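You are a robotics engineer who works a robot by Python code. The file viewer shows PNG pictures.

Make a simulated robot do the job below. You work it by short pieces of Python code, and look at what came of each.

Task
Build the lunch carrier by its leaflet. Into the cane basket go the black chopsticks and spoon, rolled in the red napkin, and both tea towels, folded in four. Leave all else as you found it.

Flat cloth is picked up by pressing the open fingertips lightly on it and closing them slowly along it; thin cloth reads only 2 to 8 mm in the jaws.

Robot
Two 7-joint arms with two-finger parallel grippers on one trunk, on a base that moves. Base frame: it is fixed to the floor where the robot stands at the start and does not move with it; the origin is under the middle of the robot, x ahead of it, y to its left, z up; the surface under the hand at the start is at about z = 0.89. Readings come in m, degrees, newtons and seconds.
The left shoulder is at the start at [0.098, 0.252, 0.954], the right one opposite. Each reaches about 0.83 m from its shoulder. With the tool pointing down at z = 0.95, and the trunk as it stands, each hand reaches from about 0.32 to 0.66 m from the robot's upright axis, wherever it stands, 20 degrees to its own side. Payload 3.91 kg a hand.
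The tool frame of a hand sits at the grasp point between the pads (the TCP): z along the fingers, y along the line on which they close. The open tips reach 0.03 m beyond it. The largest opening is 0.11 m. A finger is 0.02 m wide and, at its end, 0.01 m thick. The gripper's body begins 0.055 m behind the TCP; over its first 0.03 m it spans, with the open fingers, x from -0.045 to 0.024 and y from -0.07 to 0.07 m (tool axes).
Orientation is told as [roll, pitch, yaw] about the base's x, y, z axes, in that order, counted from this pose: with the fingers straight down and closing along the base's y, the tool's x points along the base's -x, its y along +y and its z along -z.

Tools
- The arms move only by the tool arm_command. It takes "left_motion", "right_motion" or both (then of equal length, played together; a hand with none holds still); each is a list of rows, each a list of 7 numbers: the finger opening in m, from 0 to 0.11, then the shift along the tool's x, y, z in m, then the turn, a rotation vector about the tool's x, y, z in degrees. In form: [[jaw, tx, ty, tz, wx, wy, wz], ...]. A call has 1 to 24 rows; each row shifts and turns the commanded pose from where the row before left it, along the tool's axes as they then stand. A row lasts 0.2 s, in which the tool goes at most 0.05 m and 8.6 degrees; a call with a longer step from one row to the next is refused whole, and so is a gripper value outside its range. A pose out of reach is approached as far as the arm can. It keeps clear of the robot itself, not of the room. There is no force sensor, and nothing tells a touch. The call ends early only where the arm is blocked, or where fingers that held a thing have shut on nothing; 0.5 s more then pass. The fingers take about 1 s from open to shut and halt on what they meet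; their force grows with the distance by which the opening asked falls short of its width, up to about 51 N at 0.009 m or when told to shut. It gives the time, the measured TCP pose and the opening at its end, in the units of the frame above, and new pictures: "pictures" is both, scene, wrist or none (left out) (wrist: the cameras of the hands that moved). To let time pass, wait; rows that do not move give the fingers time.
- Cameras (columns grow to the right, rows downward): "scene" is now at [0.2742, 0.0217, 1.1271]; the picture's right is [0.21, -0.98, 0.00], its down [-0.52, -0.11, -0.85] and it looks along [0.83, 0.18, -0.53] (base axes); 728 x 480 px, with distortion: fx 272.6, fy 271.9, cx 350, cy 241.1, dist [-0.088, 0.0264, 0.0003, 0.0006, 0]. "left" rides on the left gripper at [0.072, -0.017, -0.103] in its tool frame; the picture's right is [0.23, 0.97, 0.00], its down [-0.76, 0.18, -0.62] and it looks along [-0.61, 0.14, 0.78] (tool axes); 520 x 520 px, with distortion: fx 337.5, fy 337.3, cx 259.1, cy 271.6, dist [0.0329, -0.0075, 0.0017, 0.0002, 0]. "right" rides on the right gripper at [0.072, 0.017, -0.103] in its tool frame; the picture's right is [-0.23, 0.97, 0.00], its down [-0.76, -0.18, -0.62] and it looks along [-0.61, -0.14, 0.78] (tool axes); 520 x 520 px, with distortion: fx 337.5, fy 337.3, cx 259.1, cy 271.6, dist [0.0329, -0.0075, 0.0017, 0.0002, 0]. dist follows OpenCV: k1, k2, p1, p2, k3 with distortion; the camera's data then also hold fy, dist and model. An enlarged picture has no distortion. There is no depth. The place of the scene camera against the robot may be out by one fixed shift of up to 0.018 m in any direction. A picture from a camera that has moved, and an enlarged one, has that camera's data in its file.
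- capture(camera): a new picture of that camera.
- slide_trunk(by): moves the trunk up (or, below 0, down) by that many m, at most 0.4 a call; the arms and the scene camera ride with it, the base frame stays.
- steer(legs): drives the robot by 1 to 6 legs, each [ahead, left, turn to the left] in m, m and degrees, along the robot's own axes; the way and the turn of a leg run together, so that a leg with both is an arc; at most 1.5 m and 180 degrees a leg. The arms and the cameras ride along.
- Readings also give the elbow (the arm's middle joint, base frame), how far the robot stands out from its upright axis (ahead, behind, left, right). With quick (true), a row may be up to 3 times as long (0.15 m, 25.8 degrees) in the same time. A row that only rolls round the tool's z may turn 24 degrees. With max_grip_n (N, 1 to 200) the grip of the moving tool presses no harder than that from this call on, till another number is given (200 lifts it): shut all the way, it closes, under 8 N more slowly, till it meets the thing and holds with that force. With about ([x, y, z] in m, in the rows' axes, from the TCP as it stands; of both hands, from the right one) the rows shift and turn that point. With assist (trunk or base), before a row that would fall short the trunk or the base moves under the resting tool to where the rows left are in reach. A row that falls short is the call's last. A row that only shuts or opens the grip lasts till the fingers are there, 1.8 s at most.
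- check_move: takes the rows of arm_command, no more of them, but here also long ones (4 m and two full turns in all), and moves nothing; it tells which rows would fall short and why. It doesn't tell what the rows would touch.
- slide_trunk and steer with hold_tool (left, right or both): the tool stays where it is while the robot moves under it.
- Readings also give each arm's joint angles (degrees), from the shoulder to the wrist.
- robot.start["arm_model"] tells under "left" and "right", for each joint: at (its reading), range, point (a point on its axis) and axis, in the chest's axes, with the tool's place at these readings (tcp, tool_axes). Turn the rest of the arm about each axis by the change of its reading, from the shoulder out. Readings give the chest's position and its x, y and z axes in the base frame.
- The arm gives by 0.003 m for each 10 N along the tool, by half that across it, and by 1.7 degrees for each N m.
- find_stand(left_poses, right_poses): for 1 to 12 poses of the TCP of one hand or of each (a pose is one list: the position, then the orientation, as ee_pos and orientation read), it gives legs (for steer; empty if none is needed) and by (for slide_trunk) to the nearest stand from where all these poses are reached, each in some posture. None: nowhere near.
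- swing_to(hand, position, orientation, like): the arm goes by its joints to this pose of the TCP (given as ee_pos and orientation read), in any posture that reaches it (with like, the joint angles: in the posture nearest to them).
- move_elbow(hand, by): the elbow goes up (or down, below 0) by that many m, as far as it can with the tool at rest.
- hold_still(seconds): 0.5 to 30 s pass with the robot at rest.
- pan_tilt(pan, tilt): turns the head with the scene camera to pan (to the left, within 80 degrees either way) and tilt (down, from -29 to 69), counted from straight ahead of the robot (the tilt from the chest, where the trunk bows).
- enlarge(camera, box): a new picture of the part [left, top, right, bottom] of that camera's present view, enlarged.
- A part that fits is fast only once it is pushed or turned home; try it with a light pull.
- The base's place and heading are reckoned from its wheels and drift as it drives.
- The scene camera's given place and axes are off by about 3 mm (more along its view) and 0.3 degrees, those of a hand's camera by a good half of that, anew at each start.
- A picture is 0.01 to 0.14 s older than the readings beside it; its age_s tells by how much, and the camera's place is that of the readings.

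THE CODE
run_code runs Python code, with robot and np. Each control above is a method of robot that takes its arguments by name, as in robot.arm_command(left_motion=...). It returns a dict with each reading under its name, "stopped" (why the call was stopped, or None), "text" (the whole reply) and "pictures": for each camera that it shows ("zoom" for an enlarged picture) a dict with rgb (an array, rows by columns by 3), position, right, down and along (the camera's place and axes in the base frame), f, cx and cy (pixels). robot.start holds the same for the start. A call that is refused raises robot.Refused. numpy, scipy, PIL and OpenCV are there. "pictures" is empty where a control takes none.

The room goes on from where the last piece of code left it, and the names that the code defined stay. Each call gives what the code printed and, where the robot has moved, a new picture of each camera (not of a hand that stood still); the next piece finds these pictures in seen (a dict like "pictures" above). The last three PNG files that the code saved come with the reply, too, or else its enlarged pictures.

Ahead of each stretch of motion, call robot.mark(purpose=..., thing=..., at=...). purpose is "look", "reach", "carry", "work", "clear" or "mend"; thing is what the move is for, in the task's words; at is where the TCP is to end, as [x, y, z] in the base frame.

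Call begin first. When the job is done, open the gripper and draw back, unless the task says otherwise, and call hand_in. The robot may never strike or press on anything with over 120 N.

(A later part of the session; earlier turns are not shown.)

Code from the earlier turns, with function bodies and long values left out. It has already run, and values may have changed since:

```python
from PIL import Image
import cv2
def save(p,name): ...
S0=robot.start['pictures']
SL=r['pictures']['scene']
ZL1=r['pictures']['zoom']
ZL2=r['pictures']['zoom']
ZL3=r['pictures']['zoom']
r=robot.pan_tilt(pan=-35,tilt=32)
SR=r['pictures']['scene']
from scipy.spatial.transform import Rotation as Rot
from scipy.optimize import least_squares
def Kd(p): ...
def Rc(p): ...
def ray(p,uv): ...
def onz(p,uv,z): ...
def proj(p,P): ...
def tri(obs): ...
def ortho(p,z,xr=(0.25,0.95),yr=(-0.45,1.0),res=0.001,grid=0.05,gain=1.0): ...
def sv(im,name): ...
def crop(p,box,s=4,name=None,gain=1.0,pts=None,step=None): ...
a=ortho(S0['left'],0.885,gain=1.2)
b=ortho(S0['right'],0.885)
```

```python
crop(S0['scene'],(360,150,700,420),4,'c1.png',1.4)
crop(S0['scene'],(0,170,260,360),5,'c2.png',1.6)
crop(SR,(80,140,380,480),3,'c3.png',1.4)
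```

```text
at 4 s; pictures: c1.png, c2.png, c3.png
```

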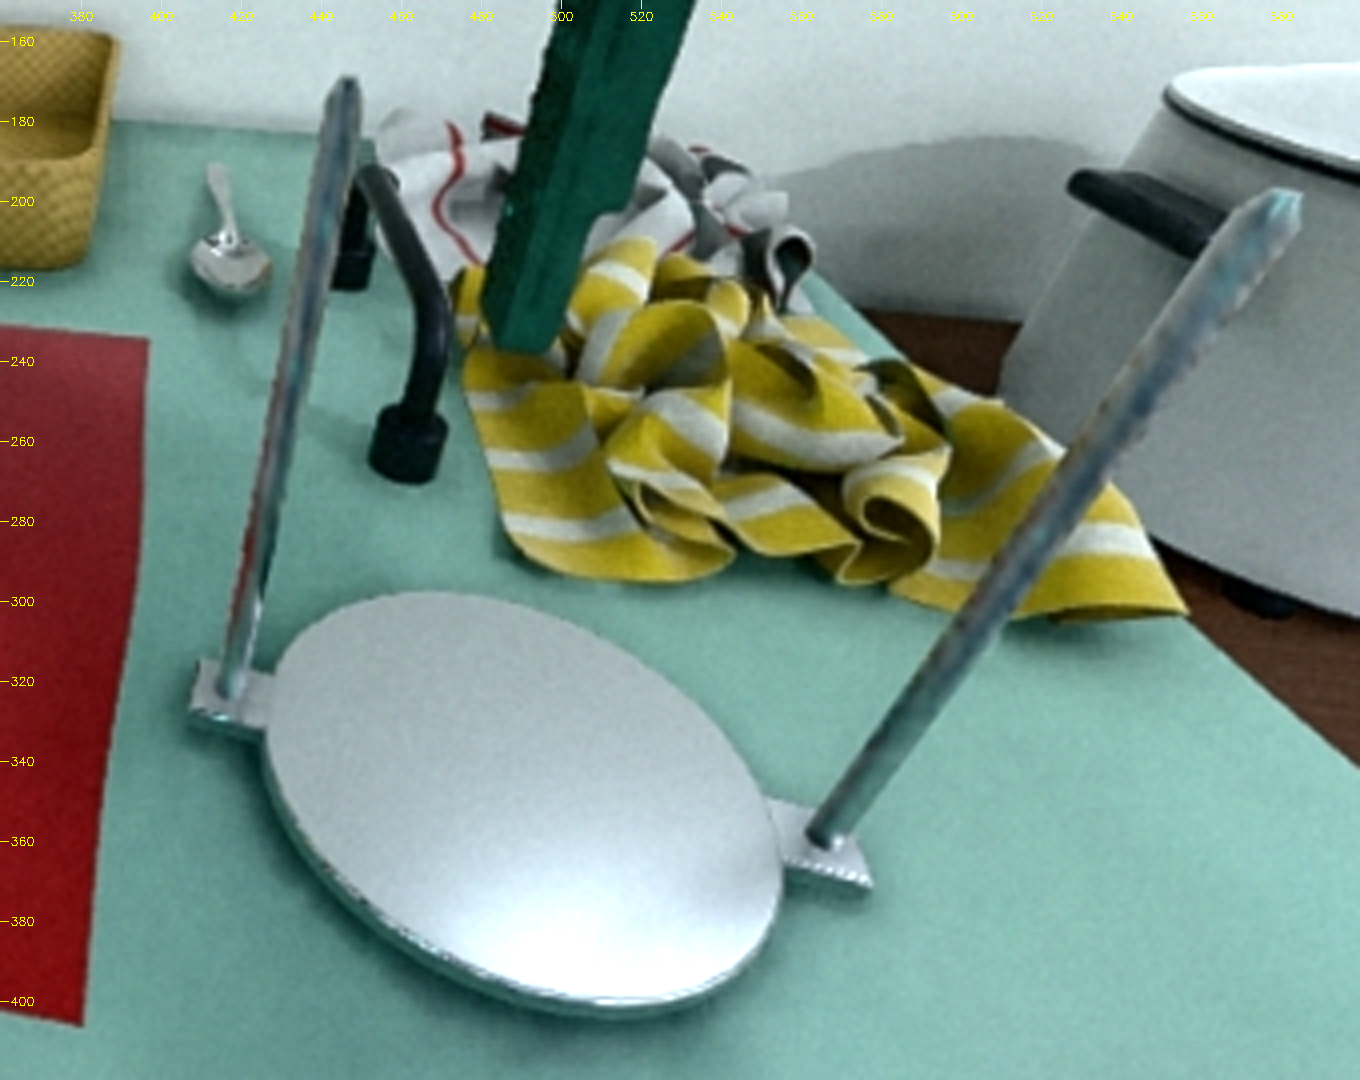

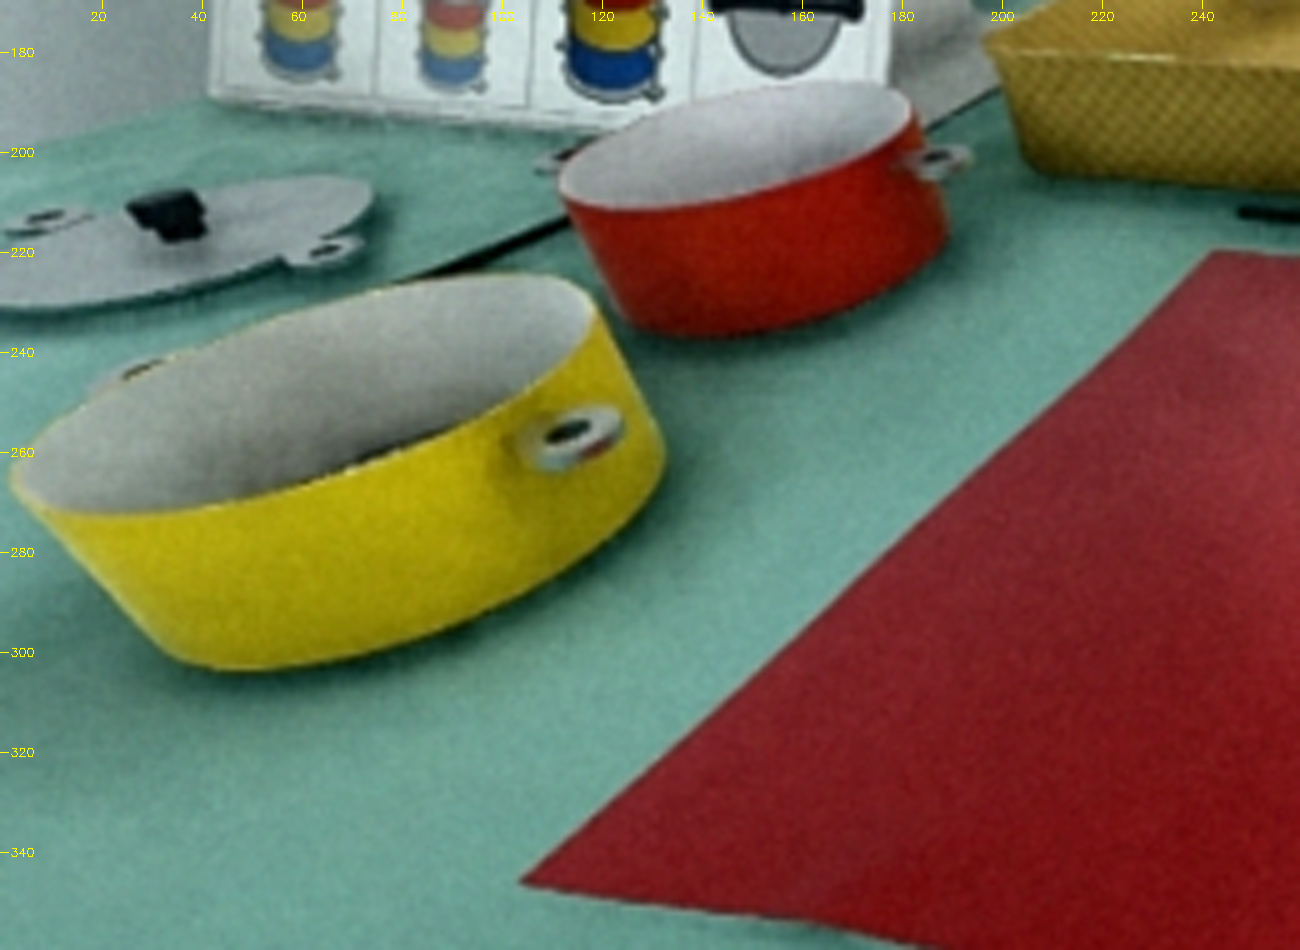

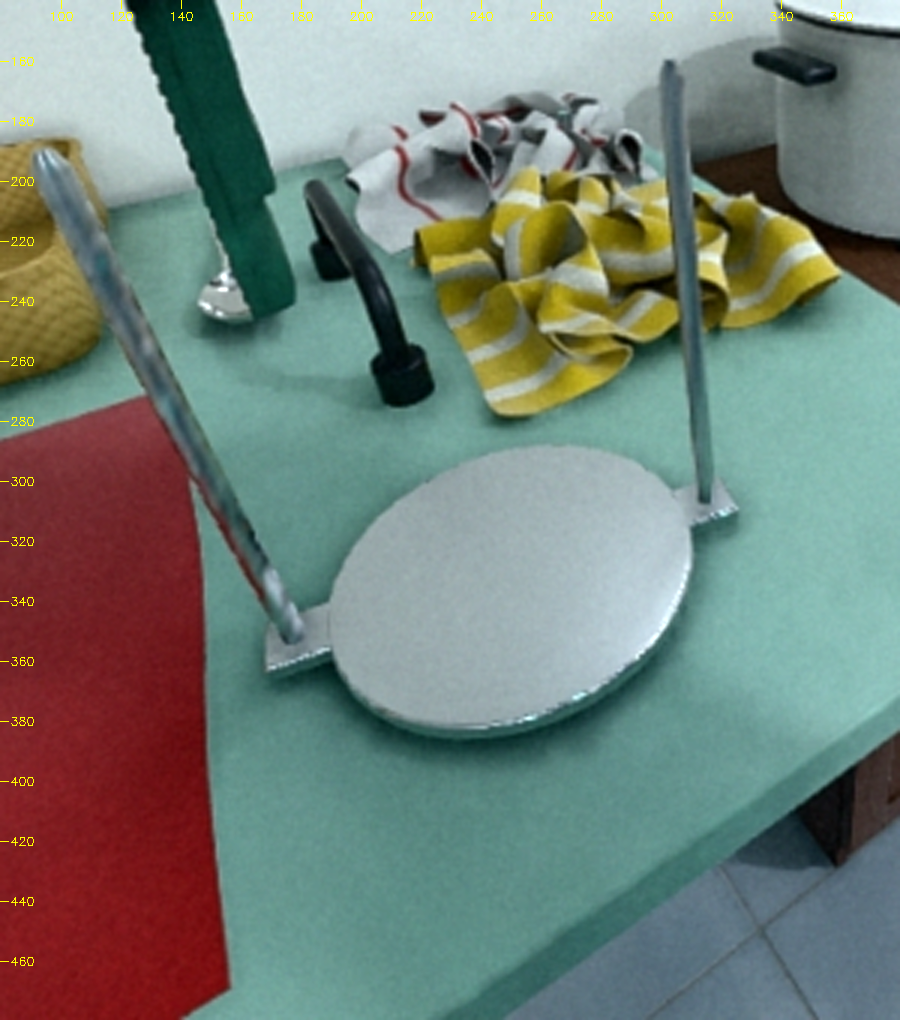

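```python
s0=S0['scene']; l0=S0['left']; r0=S0['right']
OBS={
'nNR':[('s',s0,(380.3,405.8)),('r',r0,(240.3,3.5)),('s',SR,(156,469))],
'nNL':[('s',s0,(103.6,345.6)),('l',l0,(127.5,7.5)),('s',SL,(345,286))],
'Ltip':[('s',s0,(446.8,169.5)),('r',r0,(215,330)),('s',SR,(94.5,190.5))],
'Lbase':[('s',s0,(417,322.5)),('r',r0,(237.5,164.5)),('s',SR,(176.5,351))],
'Rbase':[('s',s0,(565,359.5)),('r',r0,(56.5,180.5)),('s',SR,(314.5,305.5))],
'Rtip':[('s',s0,(682,199)),('s',SR,(302.7,160.3))],
'yearR':[('s',s0,(113.2,255.8)),('l',l0,(192,170)),('s',ZL1,(514,333))],
'yearL':[('s',s0,(28,243.5)),('l',l0,(364,205.5))],
'knob':[('s',s0,(32,209.5)),('l',l0,(481,317)),('s',ZL2,(581,222))],
'rearL':[('l',l0,(329,323)),('s',ZL1,(521,199))],
'rearR':[('s',s0,(187,201)),('s',ZL1,(693,250))],
'nFL':[('s',s0,(242,219.6)),('s',ZL3,(128,230))],
'nFR':[('s',s0,(397,234.5)),('s',ZL3,(688,469))],
'tabL':[('s',s0,(407.5,326.5)),('r',r0,(247.5,153)),('s',SR,(168.3,362.5))],
'tabR':[('s',s0,(577.5,370)),('r',r0,(40.3,170)),('s',SR,(325.5,308.5))],
}
def adj(p,shift,cs,cr):
    q=dict(p); R=Rc(p); q['position']=np.array(p['position'])+shift+R.T@cs
    R2=Rot.from_rotvec(cr).as_matrix()@R; q['right'],q['down'],q['along']=R2; return q
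names=list(OBS)
X0=np.array([tri([(p,uv) for c,p,uv in OBS[n]])[0] for n in names])
def cams(x):
    return {'s':(x[0:3],x[3:6],x[6:9]),'l':(x[9:12],np.zeros(3),x[12:15]),'r':(x[15:18],np.zeros(3),x[18:21])}
def res(x):
    C=cams(x); P=dict(zip(names,x[21:].reshape(-1,3))); out=[]
    for n in names:
        for c,p,uv in OBS[n]:
            out+=list((proj(adj(p,*C[c]),P[n])[0]-uv)/(0.7*max(1,p['f']/500)))
    out+=list(x[0:3]/0.012)+list(x[3:6]/0.003)+list(x[6:9]/0.005)+list(x[9:12]/0.003)+list(x[12:15]/0.006)+list(x[15:18]/0.003)+list(x[18:21]/0.006)
    zs=[P[k][2] for k in ('nNR','nNL','nFL','nFR')]; out+=list((np.array(zs)-np.mean(zs))/0.001)
    out+=list((P['Ltip']-P['Lbase'])[:2]/0.001)+list((P['Rtip']-P['Rbase'])[:2]/0.001)+[(P['Ltip']-P['Rtip'])[2]/0.0005,(P['Lbase']-P['Rbase'])[2]/0.0005]
    out+=[(P[k][2]-P['yearR'][2])/0.0005 for k in ('yearL','rearL','rearR')]
    return np.array(out)
sol=least_squares(res,np.r_[np.zeros(21),X0.ravel()],x_scale=0.01)
np.set_printoptions(precision=4,suppress=True,linewidth=150)
print(sol.cost,sol.x[:21].reshape(-1,3))
PT=dict(zip(names,sol.x[21:].reshape(-1,3)))
for n in names: print(n,PT[n])
print(np.linalg.norm(PT['Ltip']-PT['Rtip']),np.linalg.norm(PT['yearR']-PT['yearL']),np.linalg.norm(PT['rearR']-PT['rearL']))
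print(sol.fun.round(1))
CAL=cams(sol.x)
def sc(p): return adj(p,*CAL['s'])
```

```text
12.773538712609525 [[ 0.0099  0.001   0.0104]
 [ 0.0016 -0.0004 -0.0005]
 [ 0.0003 -0.0024  0.0058]
 [-0.0006  0.      0.0033]
 [ 0.0028 -0.0007 -0.0018]
 [ 0.     -0.0001 -0.004 ]
 [ 0.0027  0.0048  0.0028]]
nNR [0.4072 0.0185 0.891 ]
nNL [0.3995 0.3198 0.8911]
Ltip [ 0.5058 -0.011   1.0737]
Lbase [ 0.5051 -0.0104  0.8983]
Rbase [ 0.4842 -0.1614  0.8983]
Rtip [ 0.4838 -0.1617  1.0738]
yearR [0.4898 0.3835 0.9392]
yearL [0.4864 0.5347 0.9396]
knob [0.6049 0.7455 0.9175]
rearL [0.636  0.5587 0.9393]
rearR [0.6646 0.4102 0.9392]
nFL [0.6996 0.324  0.8914]
nFR [0.7088 0.0239 0.8913]
tabL [ 0.4985 -0.0004  0.8957]
tabR [ 0.4739 -0.1696  0.8972]
0.1522947960117814 0.1512328045031604 0.15124046561818882
[ 0.1  0.4  0.1 -0.1 -0.3 -0.5  0.2  0.2 -0.2  0.2 -0.5 -0.3  1.   0.2  0.2 -0.3 -0.7 -0.4 -0.7 -0.5 -0.2  0.6  0.9  0.4 -0.1 -0.4 -0.1 -0.3  0.4
  0.1 -0.3  0.3  0.3 -0.5 -0.5  0.4 -0.4  0.1  0.1 -0.7  1.2  0.4  0.7 -0.5 -0.9  0.4 -0.4  0.9  0.1  0.7  0.3 -0.4  0.5 -0.2 -0.5  0.4  0.4 -0.2
  0.8  0.5 -0.3 -0.3  0.5  0.1 -0.1 -0.  -0.6  0.5 -0.3  0.1 -0.1 -0.4  0.4  0.4  0.   0.3 -0.7  0.1  0.8  0.1  0.9  0.5 -0.1 -0.2  0.1 -0.5  1.2
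 -0.2  0.   1.1  0.5 -0.1 -0.3  0.  -0.  -1.3  0.5  0.8  0.5 -0.2 -0.   0.2  0.1  0.7 -0.6 -0.4 -0.3 -0.2  0.1  0.6  0.  -0.1]
at 4 s; pictures: none, as the robot has not moved
```

```python
lc0=adj(l0,*CAL['l']); rc0=adj(r0,*CAL['r'])
def circ(c,r,z,n=200):
    a=np.linspace(0,2*np.pi,n,endpoint=False); return np.stack([c[0]+r*np.cos(a),c[1]+r*np.sin(a),np.full(n,z)],1)
def fitcirc(obs,x0,fix={}):
    def f(x):
        x=x.copy()
        for k,v in fix.items(): x[k]=v
        o=[]
        for p,pts in obs:
            uv=proj(p,circ(x[:2],x[2],x[3],3000))
            for q in pts: o.append(np.min(np.linalg.norm(uv-q,axis=1))/max(1,p['f']/500))
        return np.array(o)
    s=least_squares(f,np.array(x0,float),diff_step=1e-3,x_scale=0.01); x=s.x
    for k,v in fix.items(): x[k]=v
    return x,s.fun.round(1)
yrim=[(lc0,[(210,186),(278,250.5),(353.7,181),(284,117),(228,228),(330,234),(340,143),(226,143)]),
      (sc(ZL1),[(335,277),(435,239.5),(535,277),(435,318.5),(380,311),(500,308)])]
print('yellow',fitcirc(yrim,[0.488,0.459,0.059,0.948]))
brim=[(sc(ZL2),[(86,184),(225,141),(362,165),(190,209),(280,203),(150,151),(320,144)])]
rrim=[(sc(ZL1),[(519,212),(600,187),(688,219),(610,243),(550,234),(660,238)]),(lc0,[(266,286.5),(225,299),(305,301)])]
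print('red',fitcirc(rrim,[0.65,0.485,0.059,0.948]))
print('blue',fitcirc(brim,[0.46,0.83,0.059,0.948],{3:0.948}))
print('blue ear',onz(sc(ZL2),(294,228),0.9393))
print('lid ears',onz(sc(ZL2),(508,217),0.897),onz(sc(ZL2),(669,298),0.897), onz(sc(s0),(8.5,213),0.897),onz(sc(s0),(64.5,219.5),0.897))
crop(SL,(270,0,400,140),6,'c1.png',1.6)
```

```text
yellow (array([0.489 , 0.4596, 0.0594, 0.9461]), array([0.3, 0.4, 0.2, 0.3, 1.4, 1.7, 0.8, 0.8, 0.6, 0.4, 0.7, 0.1, 0.6, 0.2]))
red (array([0.6517, 0.4849, 0.0597, 0.9461]), array([0.9, 0.4, 0.3, 0.2, 0.7, 0.3, 0.1, 0.1, 1.1]))
blue (array([0.4628, 0.8091, 0.0587, 0.948 ]), array([0. , 0.2, 0.1, 0.4, 0.1, 0.1, 0. ]))
blue ear [0.4663 0.7414 0.9393]
lid ears [0.6127 0.8378 0.897 ] [0.6145 0.6844 0.897 ] [0.6121 0.8394 0.897 ] [0.6147 0.6866 0.897 ]
at 4 s; pictures: c1.png
```

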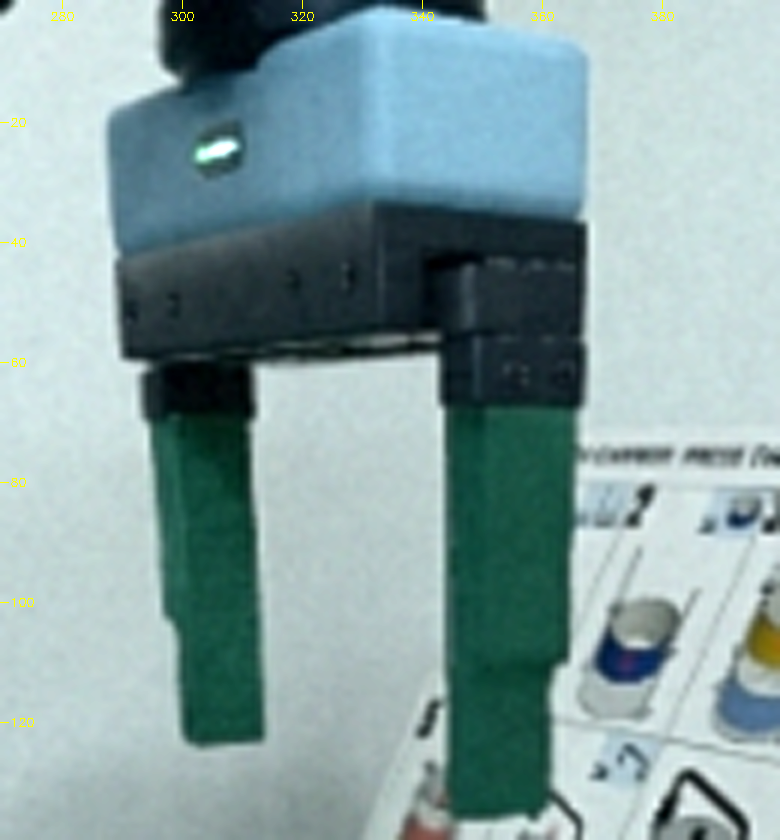

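```python
from scipy.spatial.transform import Slerp
R0=np.diag([-1.,1,-1])
def RM(rpy): return Rot.from_euler('xyz',rpy,degrees=True).as_matrix()@R0
def RPY(R): return Rot.from_matrix(R@R0).as_euler('xyz',degrees=True)
ST=dict(r); ST=dict(robot.start); ST.update({k:v for k,v in r.items() if k!='pictures'})
def upd(r):
    ST.update({k:v for k,v in r.items() if k!='pictures'}); return r
def pose(h): return np.array(ST[h+'_ee_pos'],float),RM(ST[h+'_orientation'])
p,R=pose('right'); print(p+R@np.array([0.072,0.017,-0.103]),r0['position'],R@np.array([-0.61,-0.14,0.78]),r0['along'])
AM=robot.start['arm_model']
def fk(h,q,chest=None):
    m=AM[h]; T=np.eye(4); pts=[]
    cp,ca=chest or (np.array(ST['chest position']),np.array(ST['chest axes']).T)
    for i in range(7):
        a=np.array(m['axis'][i]);a=a/np.linalg.norm(a);pt=np.array(m['point'][i])
        pts.append(cp+ca@(T[:3,:3]@pt+T[:3,3]))
        Ri=Rot.from_rotvec(a*np.radians(q[i]-m['at'][i])).as_matrix()
        Ti=np.eye(4);Ti[:3,:3]=Ri;Ti[:3,3]=pt-Ri@pt; T=T@Ti
    return cp+ca@(T[:3,:3]@np.array(m['tcp'])+T[:3,3]), ca@T[:3,:3]@np.array(m['tool_axes']).T, np.array(pts)
print(fk('left',ST['left_joint angles'])); 
def toR(o): 
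    o=np.array(o,float); return o if o.shape==(3,3) else RM(o)
def rows_from(P,Rs,J,p0,Rp):
    rows=[]
    for p,R,j in zip(P,Rs,J):
        rows.append([float(np.clip(j,0,0.11))]+list(map(float,Rp.T@(p-p0)))+list(map(float,Rot.from_matrix(Rp.T@R).as_rotvec(degrees=True)))); p0,Rp=p,R
    return rows
def longrows(h,W):
    p0,Rp=pose(h); return rows_from([np.array(w[0],float) for w in W],[toR(w[1]) for w in W],[0.05]*len(W),p0,Rp)
def chk(**kw):
    r=robot.check_move(**{h+'_motion':longrows(h,W) for h,W in kw.items()}); print(r['text']); return r
chk(left=[([0.404,0.81,1.02],[0,0,-90]),([0.404,0.81,0.94],[0,0,-90]),([0.404,0.7,1.1],[0,0,-90]),([0.436,-0.078,1.15],[0,0,-98]),([0.436,-0.078,0.95],[0,0,-98])])
print(robot.find_stand(left_poses=[[0.404,0.81,0.94,0,0,-90],[0.436,-0.078,1.15,0,0,-98],[0.436,-0.078,0.95,0,0,-98],[0.613,0.762,0.92,0,0,-90],[0.495,-0.086,1.12,0,0,-98]])['text'])
```

```text
[0.4043 0.0322 1.1704] [0.4046 0.0316 1.1717] [ 0.6184 -0.1362 -0.7741] [ 0.615  -0.1391 -0.7761]
(array([0.4457, 0.4291, 1.1012]), array([[-1.    , -0.0047, -0.0005],
       [-0.0047,  1.    , -0.0009],
       [ 0.0005, -0.0009, -1.    ]]), array([[0.098 , 0.1821, 0.9538],
       [0.098 , 0.2521, 0.9538],
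       [0.1061, 0.3199, 1.0266],
       [0.1535, 0.47  , 1.201 ],
       [0.2466, 0.4713, 1.2443],
       [0.4459, 0.4293, 1.2912],
       [0.4458, 0.4293, 1.2363]]))
left hand would fall short: row 1, 2, 3, 4, 5 (row 1: the arm is stretched; short by 0.066 m and 15.0 degrees; the last pose is in reach with the trunk moved by 0.15 m; with assist the robot looks for a place from which the rows are in reach)
legs: [[0.225, 0.15, 0.0], [0.0, 0.0, -15.0]]
by: 0.3
at 4 s; pictures: scene
```

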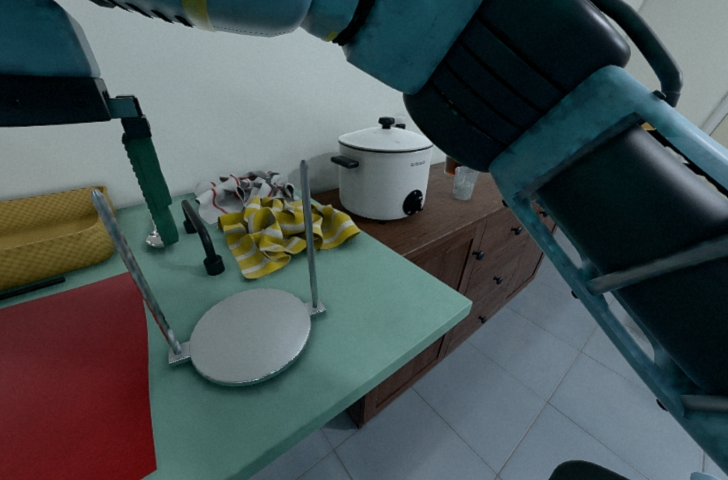

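```python
robot.mark(purpose='look',thing='room for the base',at=[0.4454, 0.4293, 1.1014])
r=upd(robot.pan_tilt(pan=10,tilt=69)); SD=sc(r['pictures']['scene']); print(r['head pan, tilt'],SD['position'],SD['along'])
sv(ortho(SD,0.0,xr=(-0.3,1.3),yr=(-0.9,1.4),res=0.002,grid=0.1,gain=2),'o1.png')
```

```text
[-1.8, 59.2] [ 0.2584 -0.0029  1.0944] [ 0.5122 -0.0183 -0.8587]
at 5 s; pictures: scene, o1.png
```

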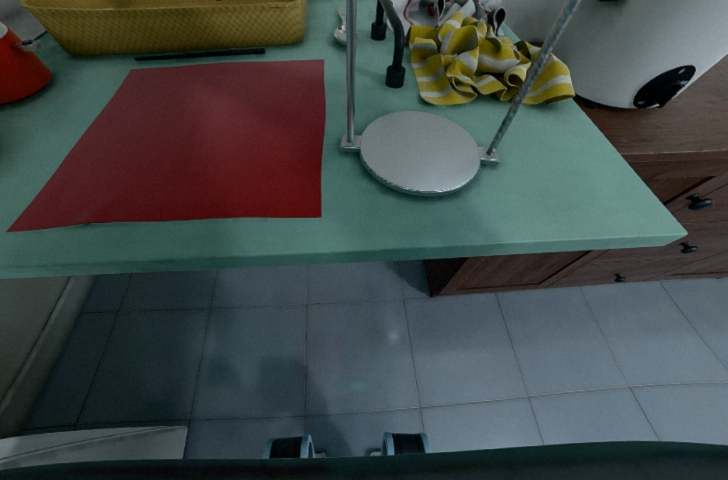

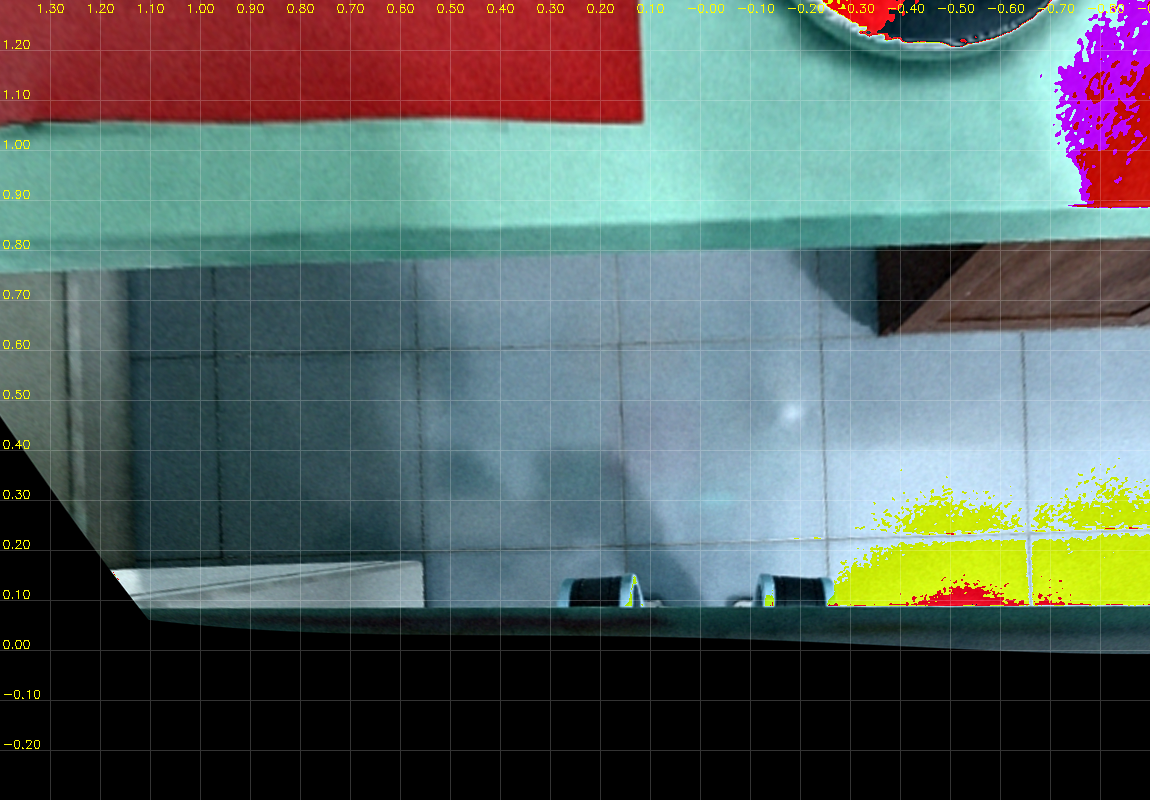

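```python
r=upd(robot.capture(camera='scene')); print(r['text'])
robot.mark(purpose='reach',thing='blue tin',at=[0.4454, 0.4293, 1.30])
r=upd(robot.slide_trunk(by=0.2)); print(r['text'])
```

```text
taken
t: 8.0
left_ee_pos: [0.4463, 0.4294, 1.2998]
left_orientation: [0.0, 0.1, 0.4]
left_finger_gap: 0.11
left_joint angles: [8.3, 136.4, 33.0, 75.3, 132.0, -106.5, 12.9]
left_elbow: [0.1591, 0.4701, 1.3839]
right_ee_pos: [0.478, 0.0155, 1.2671]
right_orientation: [0.3, -0.4, 0.1]
right_finger_gap: 0.11
right_joint angles: [143.8, 1.0, -75.3, 61.2, -70.5, 115.2, -111.7]
right_elbow: [0.3501, -0.2289, 1.316]
trunk travel left (down, up): [-0.413, 0.102]
robot x, y, heading: [0.0018, 0.003, -0.1]
stands out: [0.53, 0.28, 0.55, 0.31]
chest position: [0.0429, 0.0002, 1.1592]
chest axes: [[0.9028, -0.0001, -0.4301], [0.0, 1.0, -0.0001], [0.4301, 0.0001, 0.9028]]
head pan, tilt: [-1.8, 59.2]
at 8 s; pictures: scene, right, left
```

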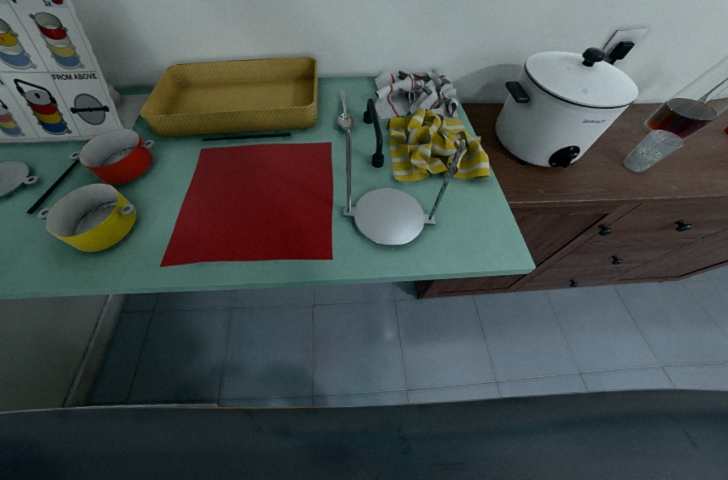

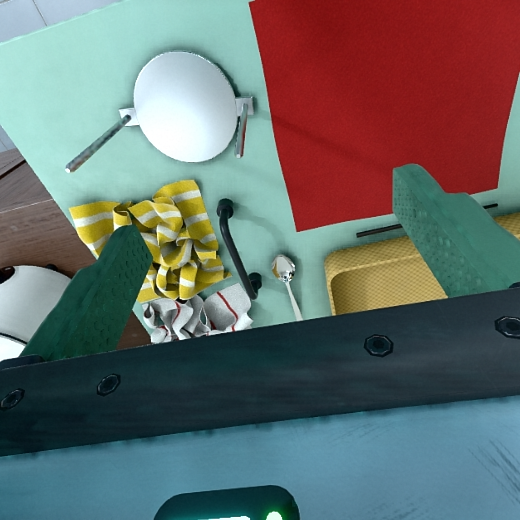

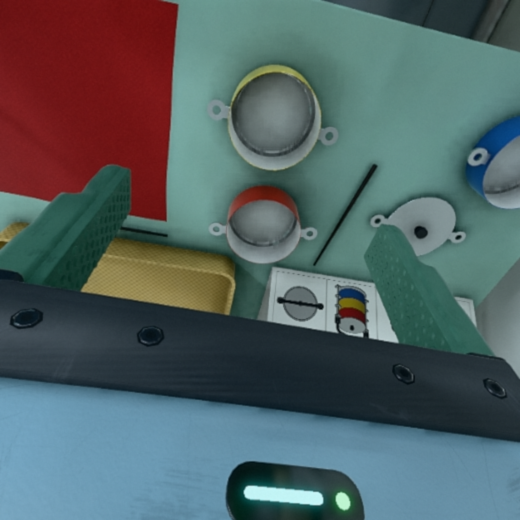

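```python
S1=dict(seen); s1=sc(S1['scene']); l1=adj(S1['left'],*CAL['l']); r1=adj(S1['right'],*CAL['r'])
print(s1['position'],s1['along'])
sv(ortho(s1,0.89,xr=(0.3,1.05),yr=(-0.45,1.0),gain=1.4),'o1.png')
r=robot.enlarge(camera='scene',box=[330,60,510,190]); Z1=sc(r['pictures']['zoom']); save(Z1,'z1.png')
r=robot.enlarge(camera='right',box=[50,150,310,350]); Z2=adj(r['pictures']['zoom'],*CAL['r']); save(Z2,'z2.png')
for n in names: print(n,proj(s1,PT[n]),proj(l1,PT[n]),proj(r1,PT[n]))
```

```text
[ 0.1951 -0.0028  1.3048] [ 0.5118 -0.0183 -0.8589]
nNR [[332.8743 258.8409]] [[-10000. -10000.]] [[248.2711  -0.2635]]
nNL [[159.8557 265.8397]] [[177.8821   3.9573]] [[ 559.9178 -108.2205]]
Ltip [[348.9729 129.7994]] [[-10000. -10000.]] [[238.1755 155.6601]]
Lbase [[348.4356 210.0192]] [[-109.9826   27.8504]] [[245.1825 104.5433]]
Rbase [[430.3667 217.7602]] [[-10000. -10000.]] [[127.8861 115.7673]]
Rtip [[464.0503 140.3042]] [[-10000. -10000.]] [[ 67.8223 169.1676]]
yearR [[126.7354 208.5967]] [[215.684  109.0473]] [[638.4163  -6.9752]]
yearL [[ 45.2824 212.2937]] [[328.4763 135.1029]] [[-10000. -10000.]]
knob [[-14.9233 175.1405]] [[419.4151 231.6175]] [[-10000. -10000.]]
rearL [[ 75.1122 155.4163]] [[309.0867 231.8559]] [[-10000. -10000.]]
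rearR [[148.1982 143.4487]] [[215.4139 228.2106]] [[598.6953 161.2957]]
nFL [[201.6744 148.3223]] [[165.8942 220.7307]] [[496.8546 185.3339]]
nFR [[331.4074 141.6067]] [[-25.9016 186.8854]] [[296.6963 230.0139]]
tabL [[343.1346 213.8137]] [[-100.8775   23.5577]] [[251.6241  96.4041]]
tabR [[435.6086 222.6138]] [[-10000. -10000.]] [[118.3584 108.555 ]]
at 8 s; pictures: o1.png, z1.png, z2.png
```

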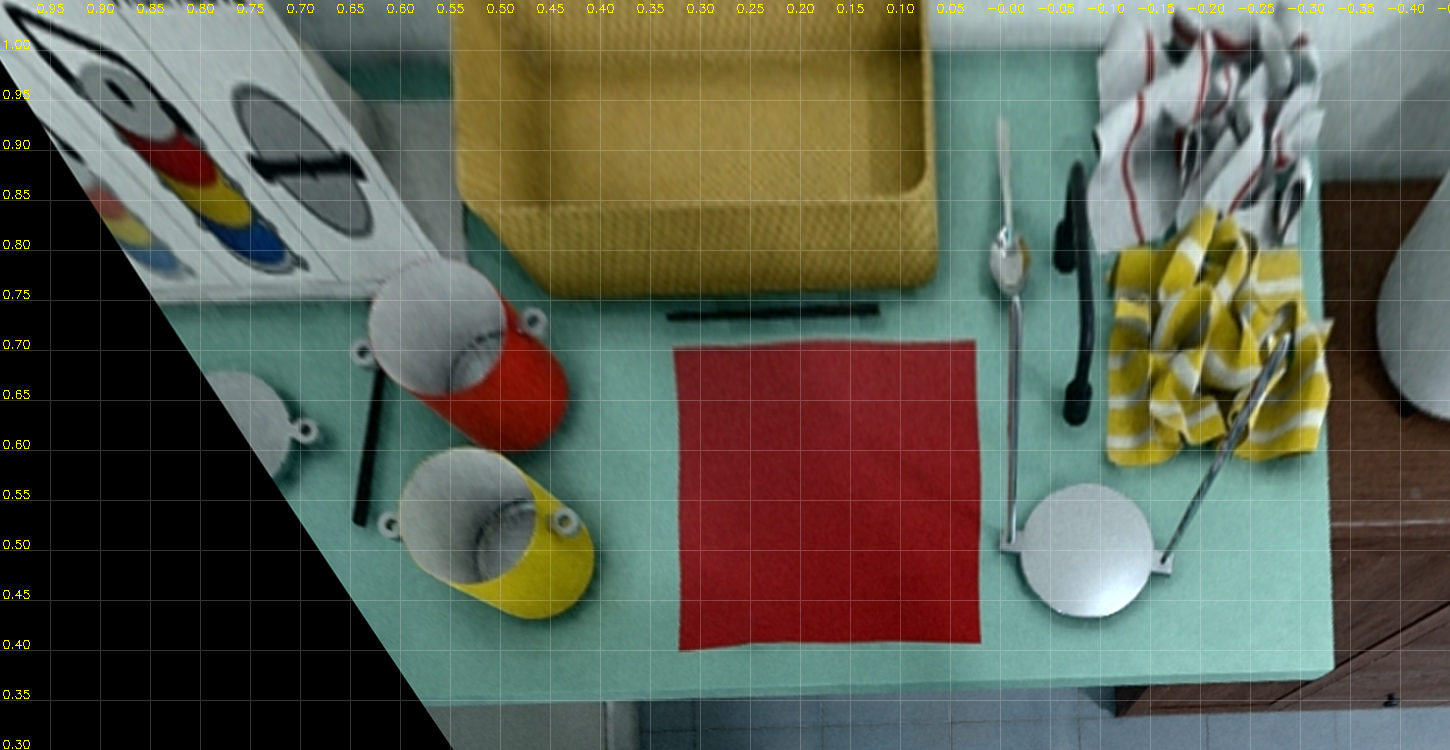

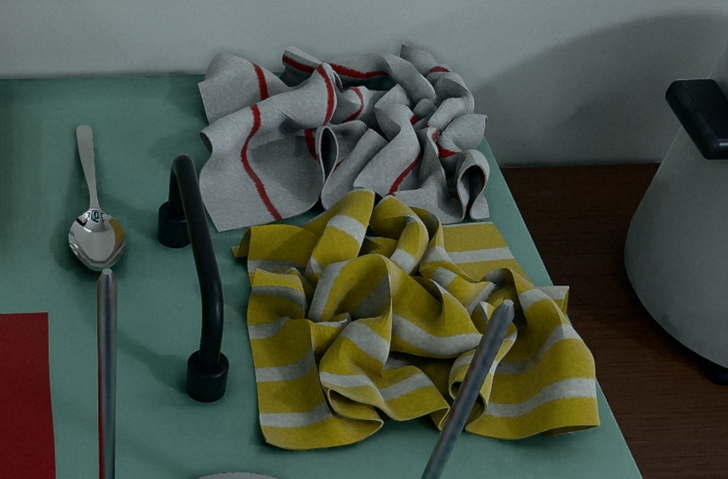

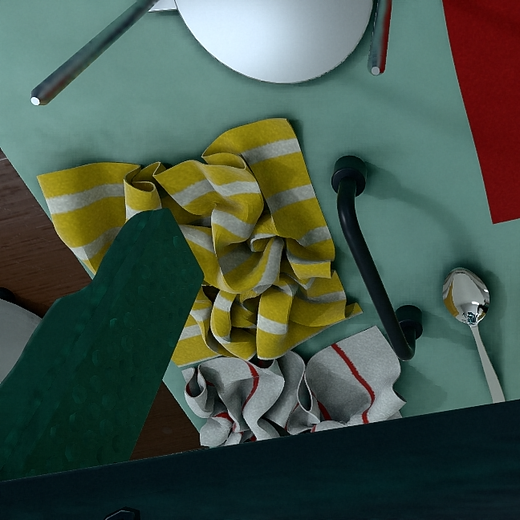

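```python
robot.mark(purpose='look',thing='blue tin',at=[0.4463, 0.4294, 1.2998])
r=upd(robot.pan_tilt(pan=60,tilt=35)); s2=sc(r['pictures']['scene']); print(r['head pan, tilt'],s2['position'],s2['along'])
sv(ortho(s2,0.9393,xr=(0.0,0.8),yr=(0.3,1.1),gain=1.4),'o1.png')
```

```text
[59.9, 35.0] [0.1707 0.089  1.3433] [ 0.4129  0.7071 -0.574 ]
at 10 s; pictures: scene, o1.png
```

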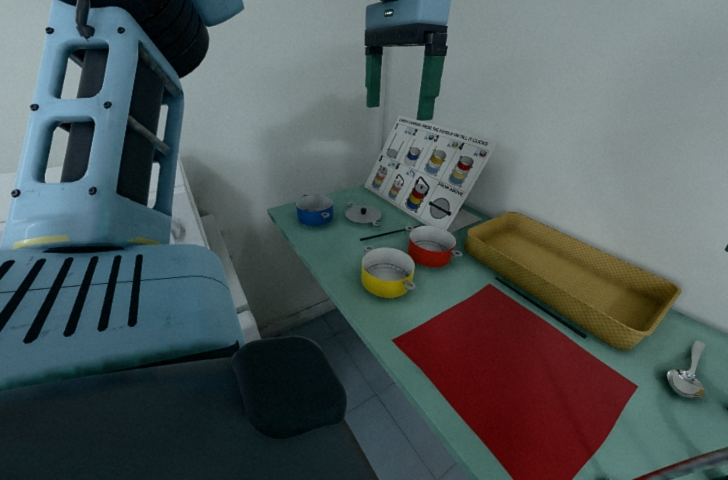

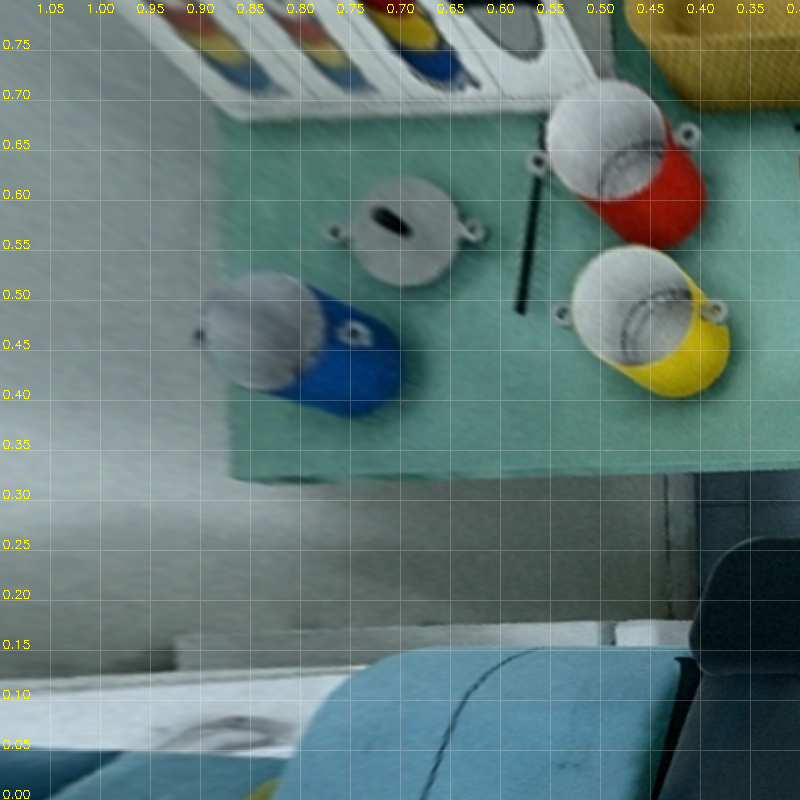

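```python
print('cab corner',tri([(sc(SL),(145,187)),(s2,(214,215))]),'appl top',tri([(sc(SL),(82,91)),(s2,(180,160))]))
r=robot.enlarge(camera='scene',box=[280,175,400,255]); Z3=sc(r['pictures']['zoom']); save(Z3,'z1.png')
def chest_at(bx,by,hd,off=0.041,z=1.159,pitch=25.5):
    Rz=Rot.from_euler('z',hd,degrees=True).as_matrix()
    return np.array([bx,by,0])+Rz@np.array([off,0,z]), Rz@Rot.from_euler('y',pitch,degrees=True).as_matrix()
AX={h:np.array([np.array(a)/np.linalg.norm(a) for a in AM[h]['axis']]) for h in AM}
def rod(a,t):
    K=np.array([[0,-a[2],a[1]],[a[2],0,-a[0]],[-a[1],a[0],0]]); return np.eye(3)+np.sin(t)*K+(1-np.cos(t))*K@K
def fkj(h,q,chest):
    m=AM[h]; cp,ca=chest; R=ca.copy(); t=cp.copy(); pts=[];axs=[]
    for i in range(7):
        a=AX[h][i];pt=np.array(m['point'][i]); pts.append(R@pt+t); axs.append(R@a)
        Ri=rod(a,np.radians(q[i]-m['at'][i])); t=t+R@(pt-Ri@pt); R=R@Ri
    p=R@np.array(m['tcp'])+t; pts=np.array(pts);axs=np.array(axs)
    J=np.r_[np.cross(axs,p-pts).T,axs.T]
    return p,R@np.array(m['tool_axes']).T,pts,J
def ik(h,p,R,q0,chest,it=60):
    q=np.array(q0,float); lim=np.array(AM[h]['range']); 
    for k in range(it):
        pp,RR,pts,J=fkj(h,q,chest)
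        e=np.r_[p-pp,0.3*Rot.from_matrix(R@RR.T).as_rotvec()]; J=J.copy(); J[3:]*=0.3
        Ji=J.T@np.linalg.inv(J@J.T+1e-4*np.eye(6))
        g=np.exp(-(q-lim[:,0])/15)-np.exp(-(lim[:,1]-q)/15)
        dq=np.degrees(Ji@e)+((np.eye(7)-Ji@J)@g*8 if k<it-8 else 0)
        dq*=min(1,12/np.max(np.abs(dq)+1e-9)); q=np.clip(q+dq,lim[:,0],lim[:,1])
    mg=np.minimum(q-lim[:,0],lim[:,1]-q)
    return q,np.linalg.norm(e),mg,pts
def trial(h,W,chest,q=None,verbose=True):
    q=np.array(ST[h+'_joint angles']) if q is None else q; out=[]
    for p,o in W:
        q,e,mg,pts=ik(h,np.array(p,float),toR(o),q,chest); out.append((e,mg.min()))
        if verbose: print('  ',p,o if len(np.shape(o))==1 else '', 'err %.3f'%e,'marg %.0f j%d'%(mg.min(),mg.argmin()+1),q.round(0),'elbow',pts[3].round(2))
    return out
for b in [(0.05,0.1,0),(0.1,0.1,0),(0.1,0.1,-10),(0.1,0.15,-15)]:
    for nm,W in {'near':[([0.405,0.82,1.0],[0,0,-90]),([0.405,0.82,0.94],[0,0,-90]),([0.436,0.3,1.15],[0,0,-98]),([0.436,-0.078,1.14],[0,0,-98]),([0.436,-0.078,0.95],[0,0,-98])],
             'far':[([0.525,0.82,1.0],[0,0,-90]),([0.525,0.82,0.94],[0,0,-90]),([0.436,0.3,1.15],[0,0,-98]),([0.554,-0.094,1.14],[0,0,-98]),([0.554,-0.094,0.95],[0,0,-98])]}.items():
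        print(b,nm); trial('left',W+[([0.613,0.762,0.93],[0,0,-90]),([0.495,-0.086,1.12],[0,0,-98])],chest_at(*b))
```

```text
cab corner (array([0.1671, 1.0919, 0.8498]), [0.0025, 0.0025]) appl top (array([0.1322, 0.9062, 1.1219]), [0.004, 0.004])
(0.05, 0.1, 0) near
   [0.405, 0.82, 1.0] [0, 0, -90] err 0.000 marg 15 j6 [   7.   87.   30.   71.   83. -100. -111.] elbow [0.13 0.69 1.14]
   [0.405, 0.82, 0.94] [0, 0, -90] err 0.000 marg 24 j6 [  -1.   86.   29.   72.   86.  -91. -110.] elbow [0.13 0.68 1.13]
   [0.436, 0.3, 1.15] [0, 0, -98] err 0.000 marg 12 j2 [-15. 135.  66. 118. 126. -87. -33.] elbow [0.28 0.57 1.34]
   [0.436, -0.078, 1.14] [0, 0, -98] err 0.354 marg 0 j2 [-34. 147.  88.  96. 120. -82.   1.] elbow [0.36 0.51 1.3 ]
   [0.436, -0.078, 0.95] [0, 0, -98] err 0.379 marg 0 j2 [-61. 147.  85. 105.  92. -83.  15.] elbow [0.4  0.51 1.17]
   [0.613, 0.762, 0.93] [0, 0, -90] err 0.008 marg 4 j1 [ -62.  133.   60.   20.  118.  -82. -120.] elbow [0.37 0.56 1.13]
   [0.495, -0.086, 1.12] [0, 0, -98] err 0.383 marg 0 j2 [-40. 147.  87.  89. 115. -85.  -3.] elbow [0.38 0.51 1.27]
(0.05, 0.1, 0) far
   [0.525, 0.82, 1.0] [0, 0, -90] err 0.000 marg 28 j1 [ -38.  119.   38.   36.  121.  -84. -122.] elbow [0.28 0.63 1.21]
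   [0.525, 0.82, 0.94] [0, 0, -90] err 0.000 marg 20 j1 [ -46.  119.   37.   37.  125.  -77. -123.] elbow [0.28 0.63 1.18]
   [0.436, 0.3, 1.15] [0, 0, -98] err 0.000 marg 12 j2 [-15. 135.  66. 118. 126. -87. -33.] elbow [0.28 0.57 1.34]
   [0.554, -0.094, 1.14] [0, 0, -98] err 0.420 marg 0 j2 [-40. 147.  87.  79. 115. -88. -11.] elbow [0.38 0.51 1.27]
   [0.554, -0.094, 0.95] [0, 0, -98] err 0.432 marg 0 j2 [-61. 147.  84.  87.  93. -83.  -2.] elbow [0.4  0.51 1.16]
   [0.613, 0.762, 0.93] [0, 0, -90] err 0.008 marg 3 j1 [ -63.  133.   61.   18.  117.  -82. -121.] elbow [0.38 0.55 1.13]
   [0.495, -0.086, 1.12] [0, 0, -98] err 0.383 marg 0 j2 [-40. 147.  87.  89. 115. -85.  -3.] elbow [0.38 0.51 1.27]
(0.1, 0.1, 0) near
   [0.405, 0.82, 1.0] [0, 0, -90] err 0.000 marg 10 j6 [ -22.   79.   65.   80.   79. -105. -111.] elbow [0.14 0.68 1.11]
   [0.405, 0.82, 0.94] [0, 0, -90] err 0.000 marg 20 j6 [ -26.   77.   59.   80.   81.  -95. -111.] elbow [0.13 0.68 1.11]
   [0.436, 0.3, 1.15] [0, 0, -98] err 0.000 marg 16 j2 [-13. 131.  70. 127. 128. -88. -27.] elbow [0.32 0.58 1.33]
   [0.436, -0.078, 1.14] [0, 0, -98] err 0.343 marg 0 j2 [-30. 147.  88. 102. 123. -78.   6.] elbow [0.4  0.51 1.32]
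   [0.436, -0.078, 0.95] [0, 0, -98] err 0.377 marg 0 j2 [-60. 147.  85. 112.  91. -82.  24.] elbow [0.45 0.51 1.17]
   [0.613, 0.762, 0.93] [0, 0, -90] err 0.000 marg 19 j1 [ -47.  120.   44.   46.  118.  -75. -111.] elbow [0.34 0.63 1.19]
   [0.495, -0.086, 1.12] [0, 0, -98] err 0.366 marg 0 j2 [-37. 147.  87.  96. 117. -82.   2.] elbow [0.42 0.51 1.29]
(0.1, 0.1, 0) far
   [0.525, 0.82, 1.0] [0, 0, -90] err 0.000 marg 32 j6 [ -18.  109.   26.   55.  112.  -83. -116.] elbow [0.26 0.66 1.22]
   [0.525, 0.82, 0.94] [0, 0, -90] err 0.000 marg 39 j2 [ -27.  108.   26.   56.  116.  -74. -116.] elbow [0.27 0.66 1.2 ]
   [0.436, 0.3, 1.15] [0, 0, -98] err 0.000 marg 15 j2 [ -8. 132.  65. 127. 130. -85. -29.] elbow [0.31 0.58 1.35]
   [0.554, -0.094, 1.14] [0, 0, -98] err 0.396 marg 0 j2 [-38. 147.  87.  86. 117. -85.  -5.] elbow [0.42 0.51 1.28]
   [0.554, -0.094, 0.95] [0, 0, -98] err 0.413 marg 0 j2 [-61. 147.  84.  94.  93. -83.   5.] elbow [0.45 0.51 1.17]
   [0.613, 0.762, 0.93] [0, 0, -90] err 0.000 marg 19 j1 [ -47.  120.   44.   46.  118.  -75. -111.] elbow [0.34 0.63 1.19]
   [0.495, -0.086, 1.12] [0, 0, -98] err 0.366 marg 0 j2 [-37. 147.  87.  96. 117. -82.   2.] elbow [0.42 0.51 1.29]
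(0.1, 0.1, -10) near
   [0.405, 0.82, 1.0] [0, 0, -90] err 0.000 marg 9 j6 [ -44.   65.   89.   81.   78. -106. -116.] elbow [0.15 0.67 1.11]
   [0.405, 0.82, 0.94] [0, 0, -90] err 0.000 marg 16 j6 [ -39.   62.   78.   82.   77.  -99. -116.] elbow [0.14 0.66 1.09]
   [0.436, 0.3, 1.15] [0, 0, -98] err 0.000 marg 9 j4 [ -9. 118.  70. 135. 129. -95. -18.] elbow [0.36 0.6  1.29]
   [0.436, -0.078, 1.14] [0, 0, -98] err 0.275 marg 0 j2 [-32. 147.  88. 102. 122. -82.  10.] elbow [0.47 0.45 1.31]
   [0.436, -0.078, 0.95] [0, 0, -98] err 0.298 marg 0 j2 [-60. 147.  84. 111.  92. -82.  24.] elbow [0.52 0.44 1.17]
   [0.613, 0.762, 0.93] [0, 0, -90] err 0.000 marg 34 j1 [ -32.  100.   41.   57.  104.  -79. -107.] elbow [0.33 0.64 1.17]
   [0.495, -0.086, 1.12] [0, 0, -98] err 0.289 marg 0 j2 [-38. 147.  87.  95. 116. -85.   5.] elbow [0.49 0.45 1.28]
(0.1, 0.1, -10) far
   [0.525, 0.82, 1.0] [0, 0, -90] err 0.000 marg 11 j6 [  -5.   83.   50.   61.   75. -104. -115.] elbow [0.27 0.66 1.12]
   [0.525, 0.82, 0.94] [0, 0, -90] err 0.000 marg 22 j6 [ -14.   82.   47.   62.   81.  -93. -115.] elbow [0.26 0.67 1.12]
   [0.436, 0.3, 1.15] [0, 0, -98] err 0.000 marg 9 j4 [  1. 120.  60. 135. 131. -91. -22.] elbow [0.34 0.59 1.32]
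   [0.554, -0.094, 1.14] [0, 0, -98] err 0.313 marg 0 j2 [-39. 147.  87.  85. 116. -89.  -4.] elbow [0.49 0.45 1.28]
   [0.554, -0.094, 0.95] [0, 0, -98] err 0.320 marg 0 j2 [-61. 147.  84.  93.  93. -83.   4.] elbow [0.52 0.44 1.17]
   [0.613, 0.762, 0.93] [0, 0, -90] err 0.000 marg 35 j1 [ -31.  100.   40.   57.  104.  -79. -107.] elbow [0.33 0.64 1.17]
   [0.495, -0.086, 1.12] [0, 0, -98] err 0.289 marg 0 j2 [-38. 147.  87.  95. 116. -85.   5.] elbow [0.49 0.45 1.28]
(0.1, 0.15, -15) near
   [0.405, 0.82, 1.0] [0, 0, -90] err 0.000 marg 9 j6 [ -50.   54.   94.   94.   82. -106. -109.] elbow [0.13 0.7  1.11]
   [0.405, 0.82, 0.94] [0, 0, -90] err 0.000 marg 15 j6 [ -44.   51.   83.   95.   78. -100. -109.] elbow [0.13 0.69 1.08]
   [0.436, 0.3, 1.15] [0, 0, -98] err 0.000 marg 8 j4 [-12. 121.  76. 136. 131. -93.  -8.] elbow [0.41 0.61 1.3 ]
   [0.436, -0.078, 1.14] [0, 0, -98] err 0.300 marg 0 j2 [-34. 147.  88.  98. 120. -83.  14.] elbow [0.51 0.46 1.3 ]
   [0.436, -0.078, 0.95] [0, 0, -98] err 0.321 marg 0 j2 [-60. 147.  84. 107.  92. -83.  27.] elbow [0.55 0.45 1.17]
   [0.613, 0.762, 0.93] [0, 0, -90] err 0.000 marg 26 j6 [-27.  84.  52.  74.  87. -89. -96.] elbow [0.31 0.7  1.13]
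   [0.495, -0.086, 1.12] [0, 0, -98] err 0.310 marg 0 j2 [-40. 147.  87.  92. 115. -86.   8.] elbow [0.52 0.46 1.27]
(0.1, 0.15, -15) far
   [0.525, 0.82, 1.0] [0, 0, -90] err 0.000 marg 9 j6 [ -36.   72.   81.   77.   77. -106. -106.] elbow [0.25 0.71 1.11]
   [0.525, 0.82, 0.94] [0, 0, -90] err 0.000 marg 18 j6 [ -33.   70.   70.   78.   78.  -97. -106.] elbow [0.24 0.71 1.1 ]
   [0.436, 0.3, 1.15] [0, 0, -98] err 0.000 marg 8 j4 [ -8. 122.  71. 136. 131. -92.  -9.] elbow [0.41 0.61 1.31]
   [0.554, -0.094, 1.14] [0, 0, -98] err 0.331 marg 0 j2 [-40. 147.  87.  81. 115. -90.  -1.] elbow [0.52 0.46 1.27]
   [0.554, -0.094, 0.95] [0, 0, -98] err 0.337 marg 0 j2 [-61. 147.  84.  89.  94. -83.   6.] elbow [0.55 0.45 1.17]
   [0.613, 0.762, 0.93] [0, 0, -90] err 0.000 marg 26 j6 [-27.  84.  52.  74.  87. -89. -96.] elbow [0.31 0.7  1.13]
   [0.495, -0.086, 1.12] [0, 0, -98] err 0.310 marg 0 j2 [-40. 147.  87.  92. 115. -86.   8.] elbow [0.52 0.46 1.27]
at 10 s; pictures: z1.png
```

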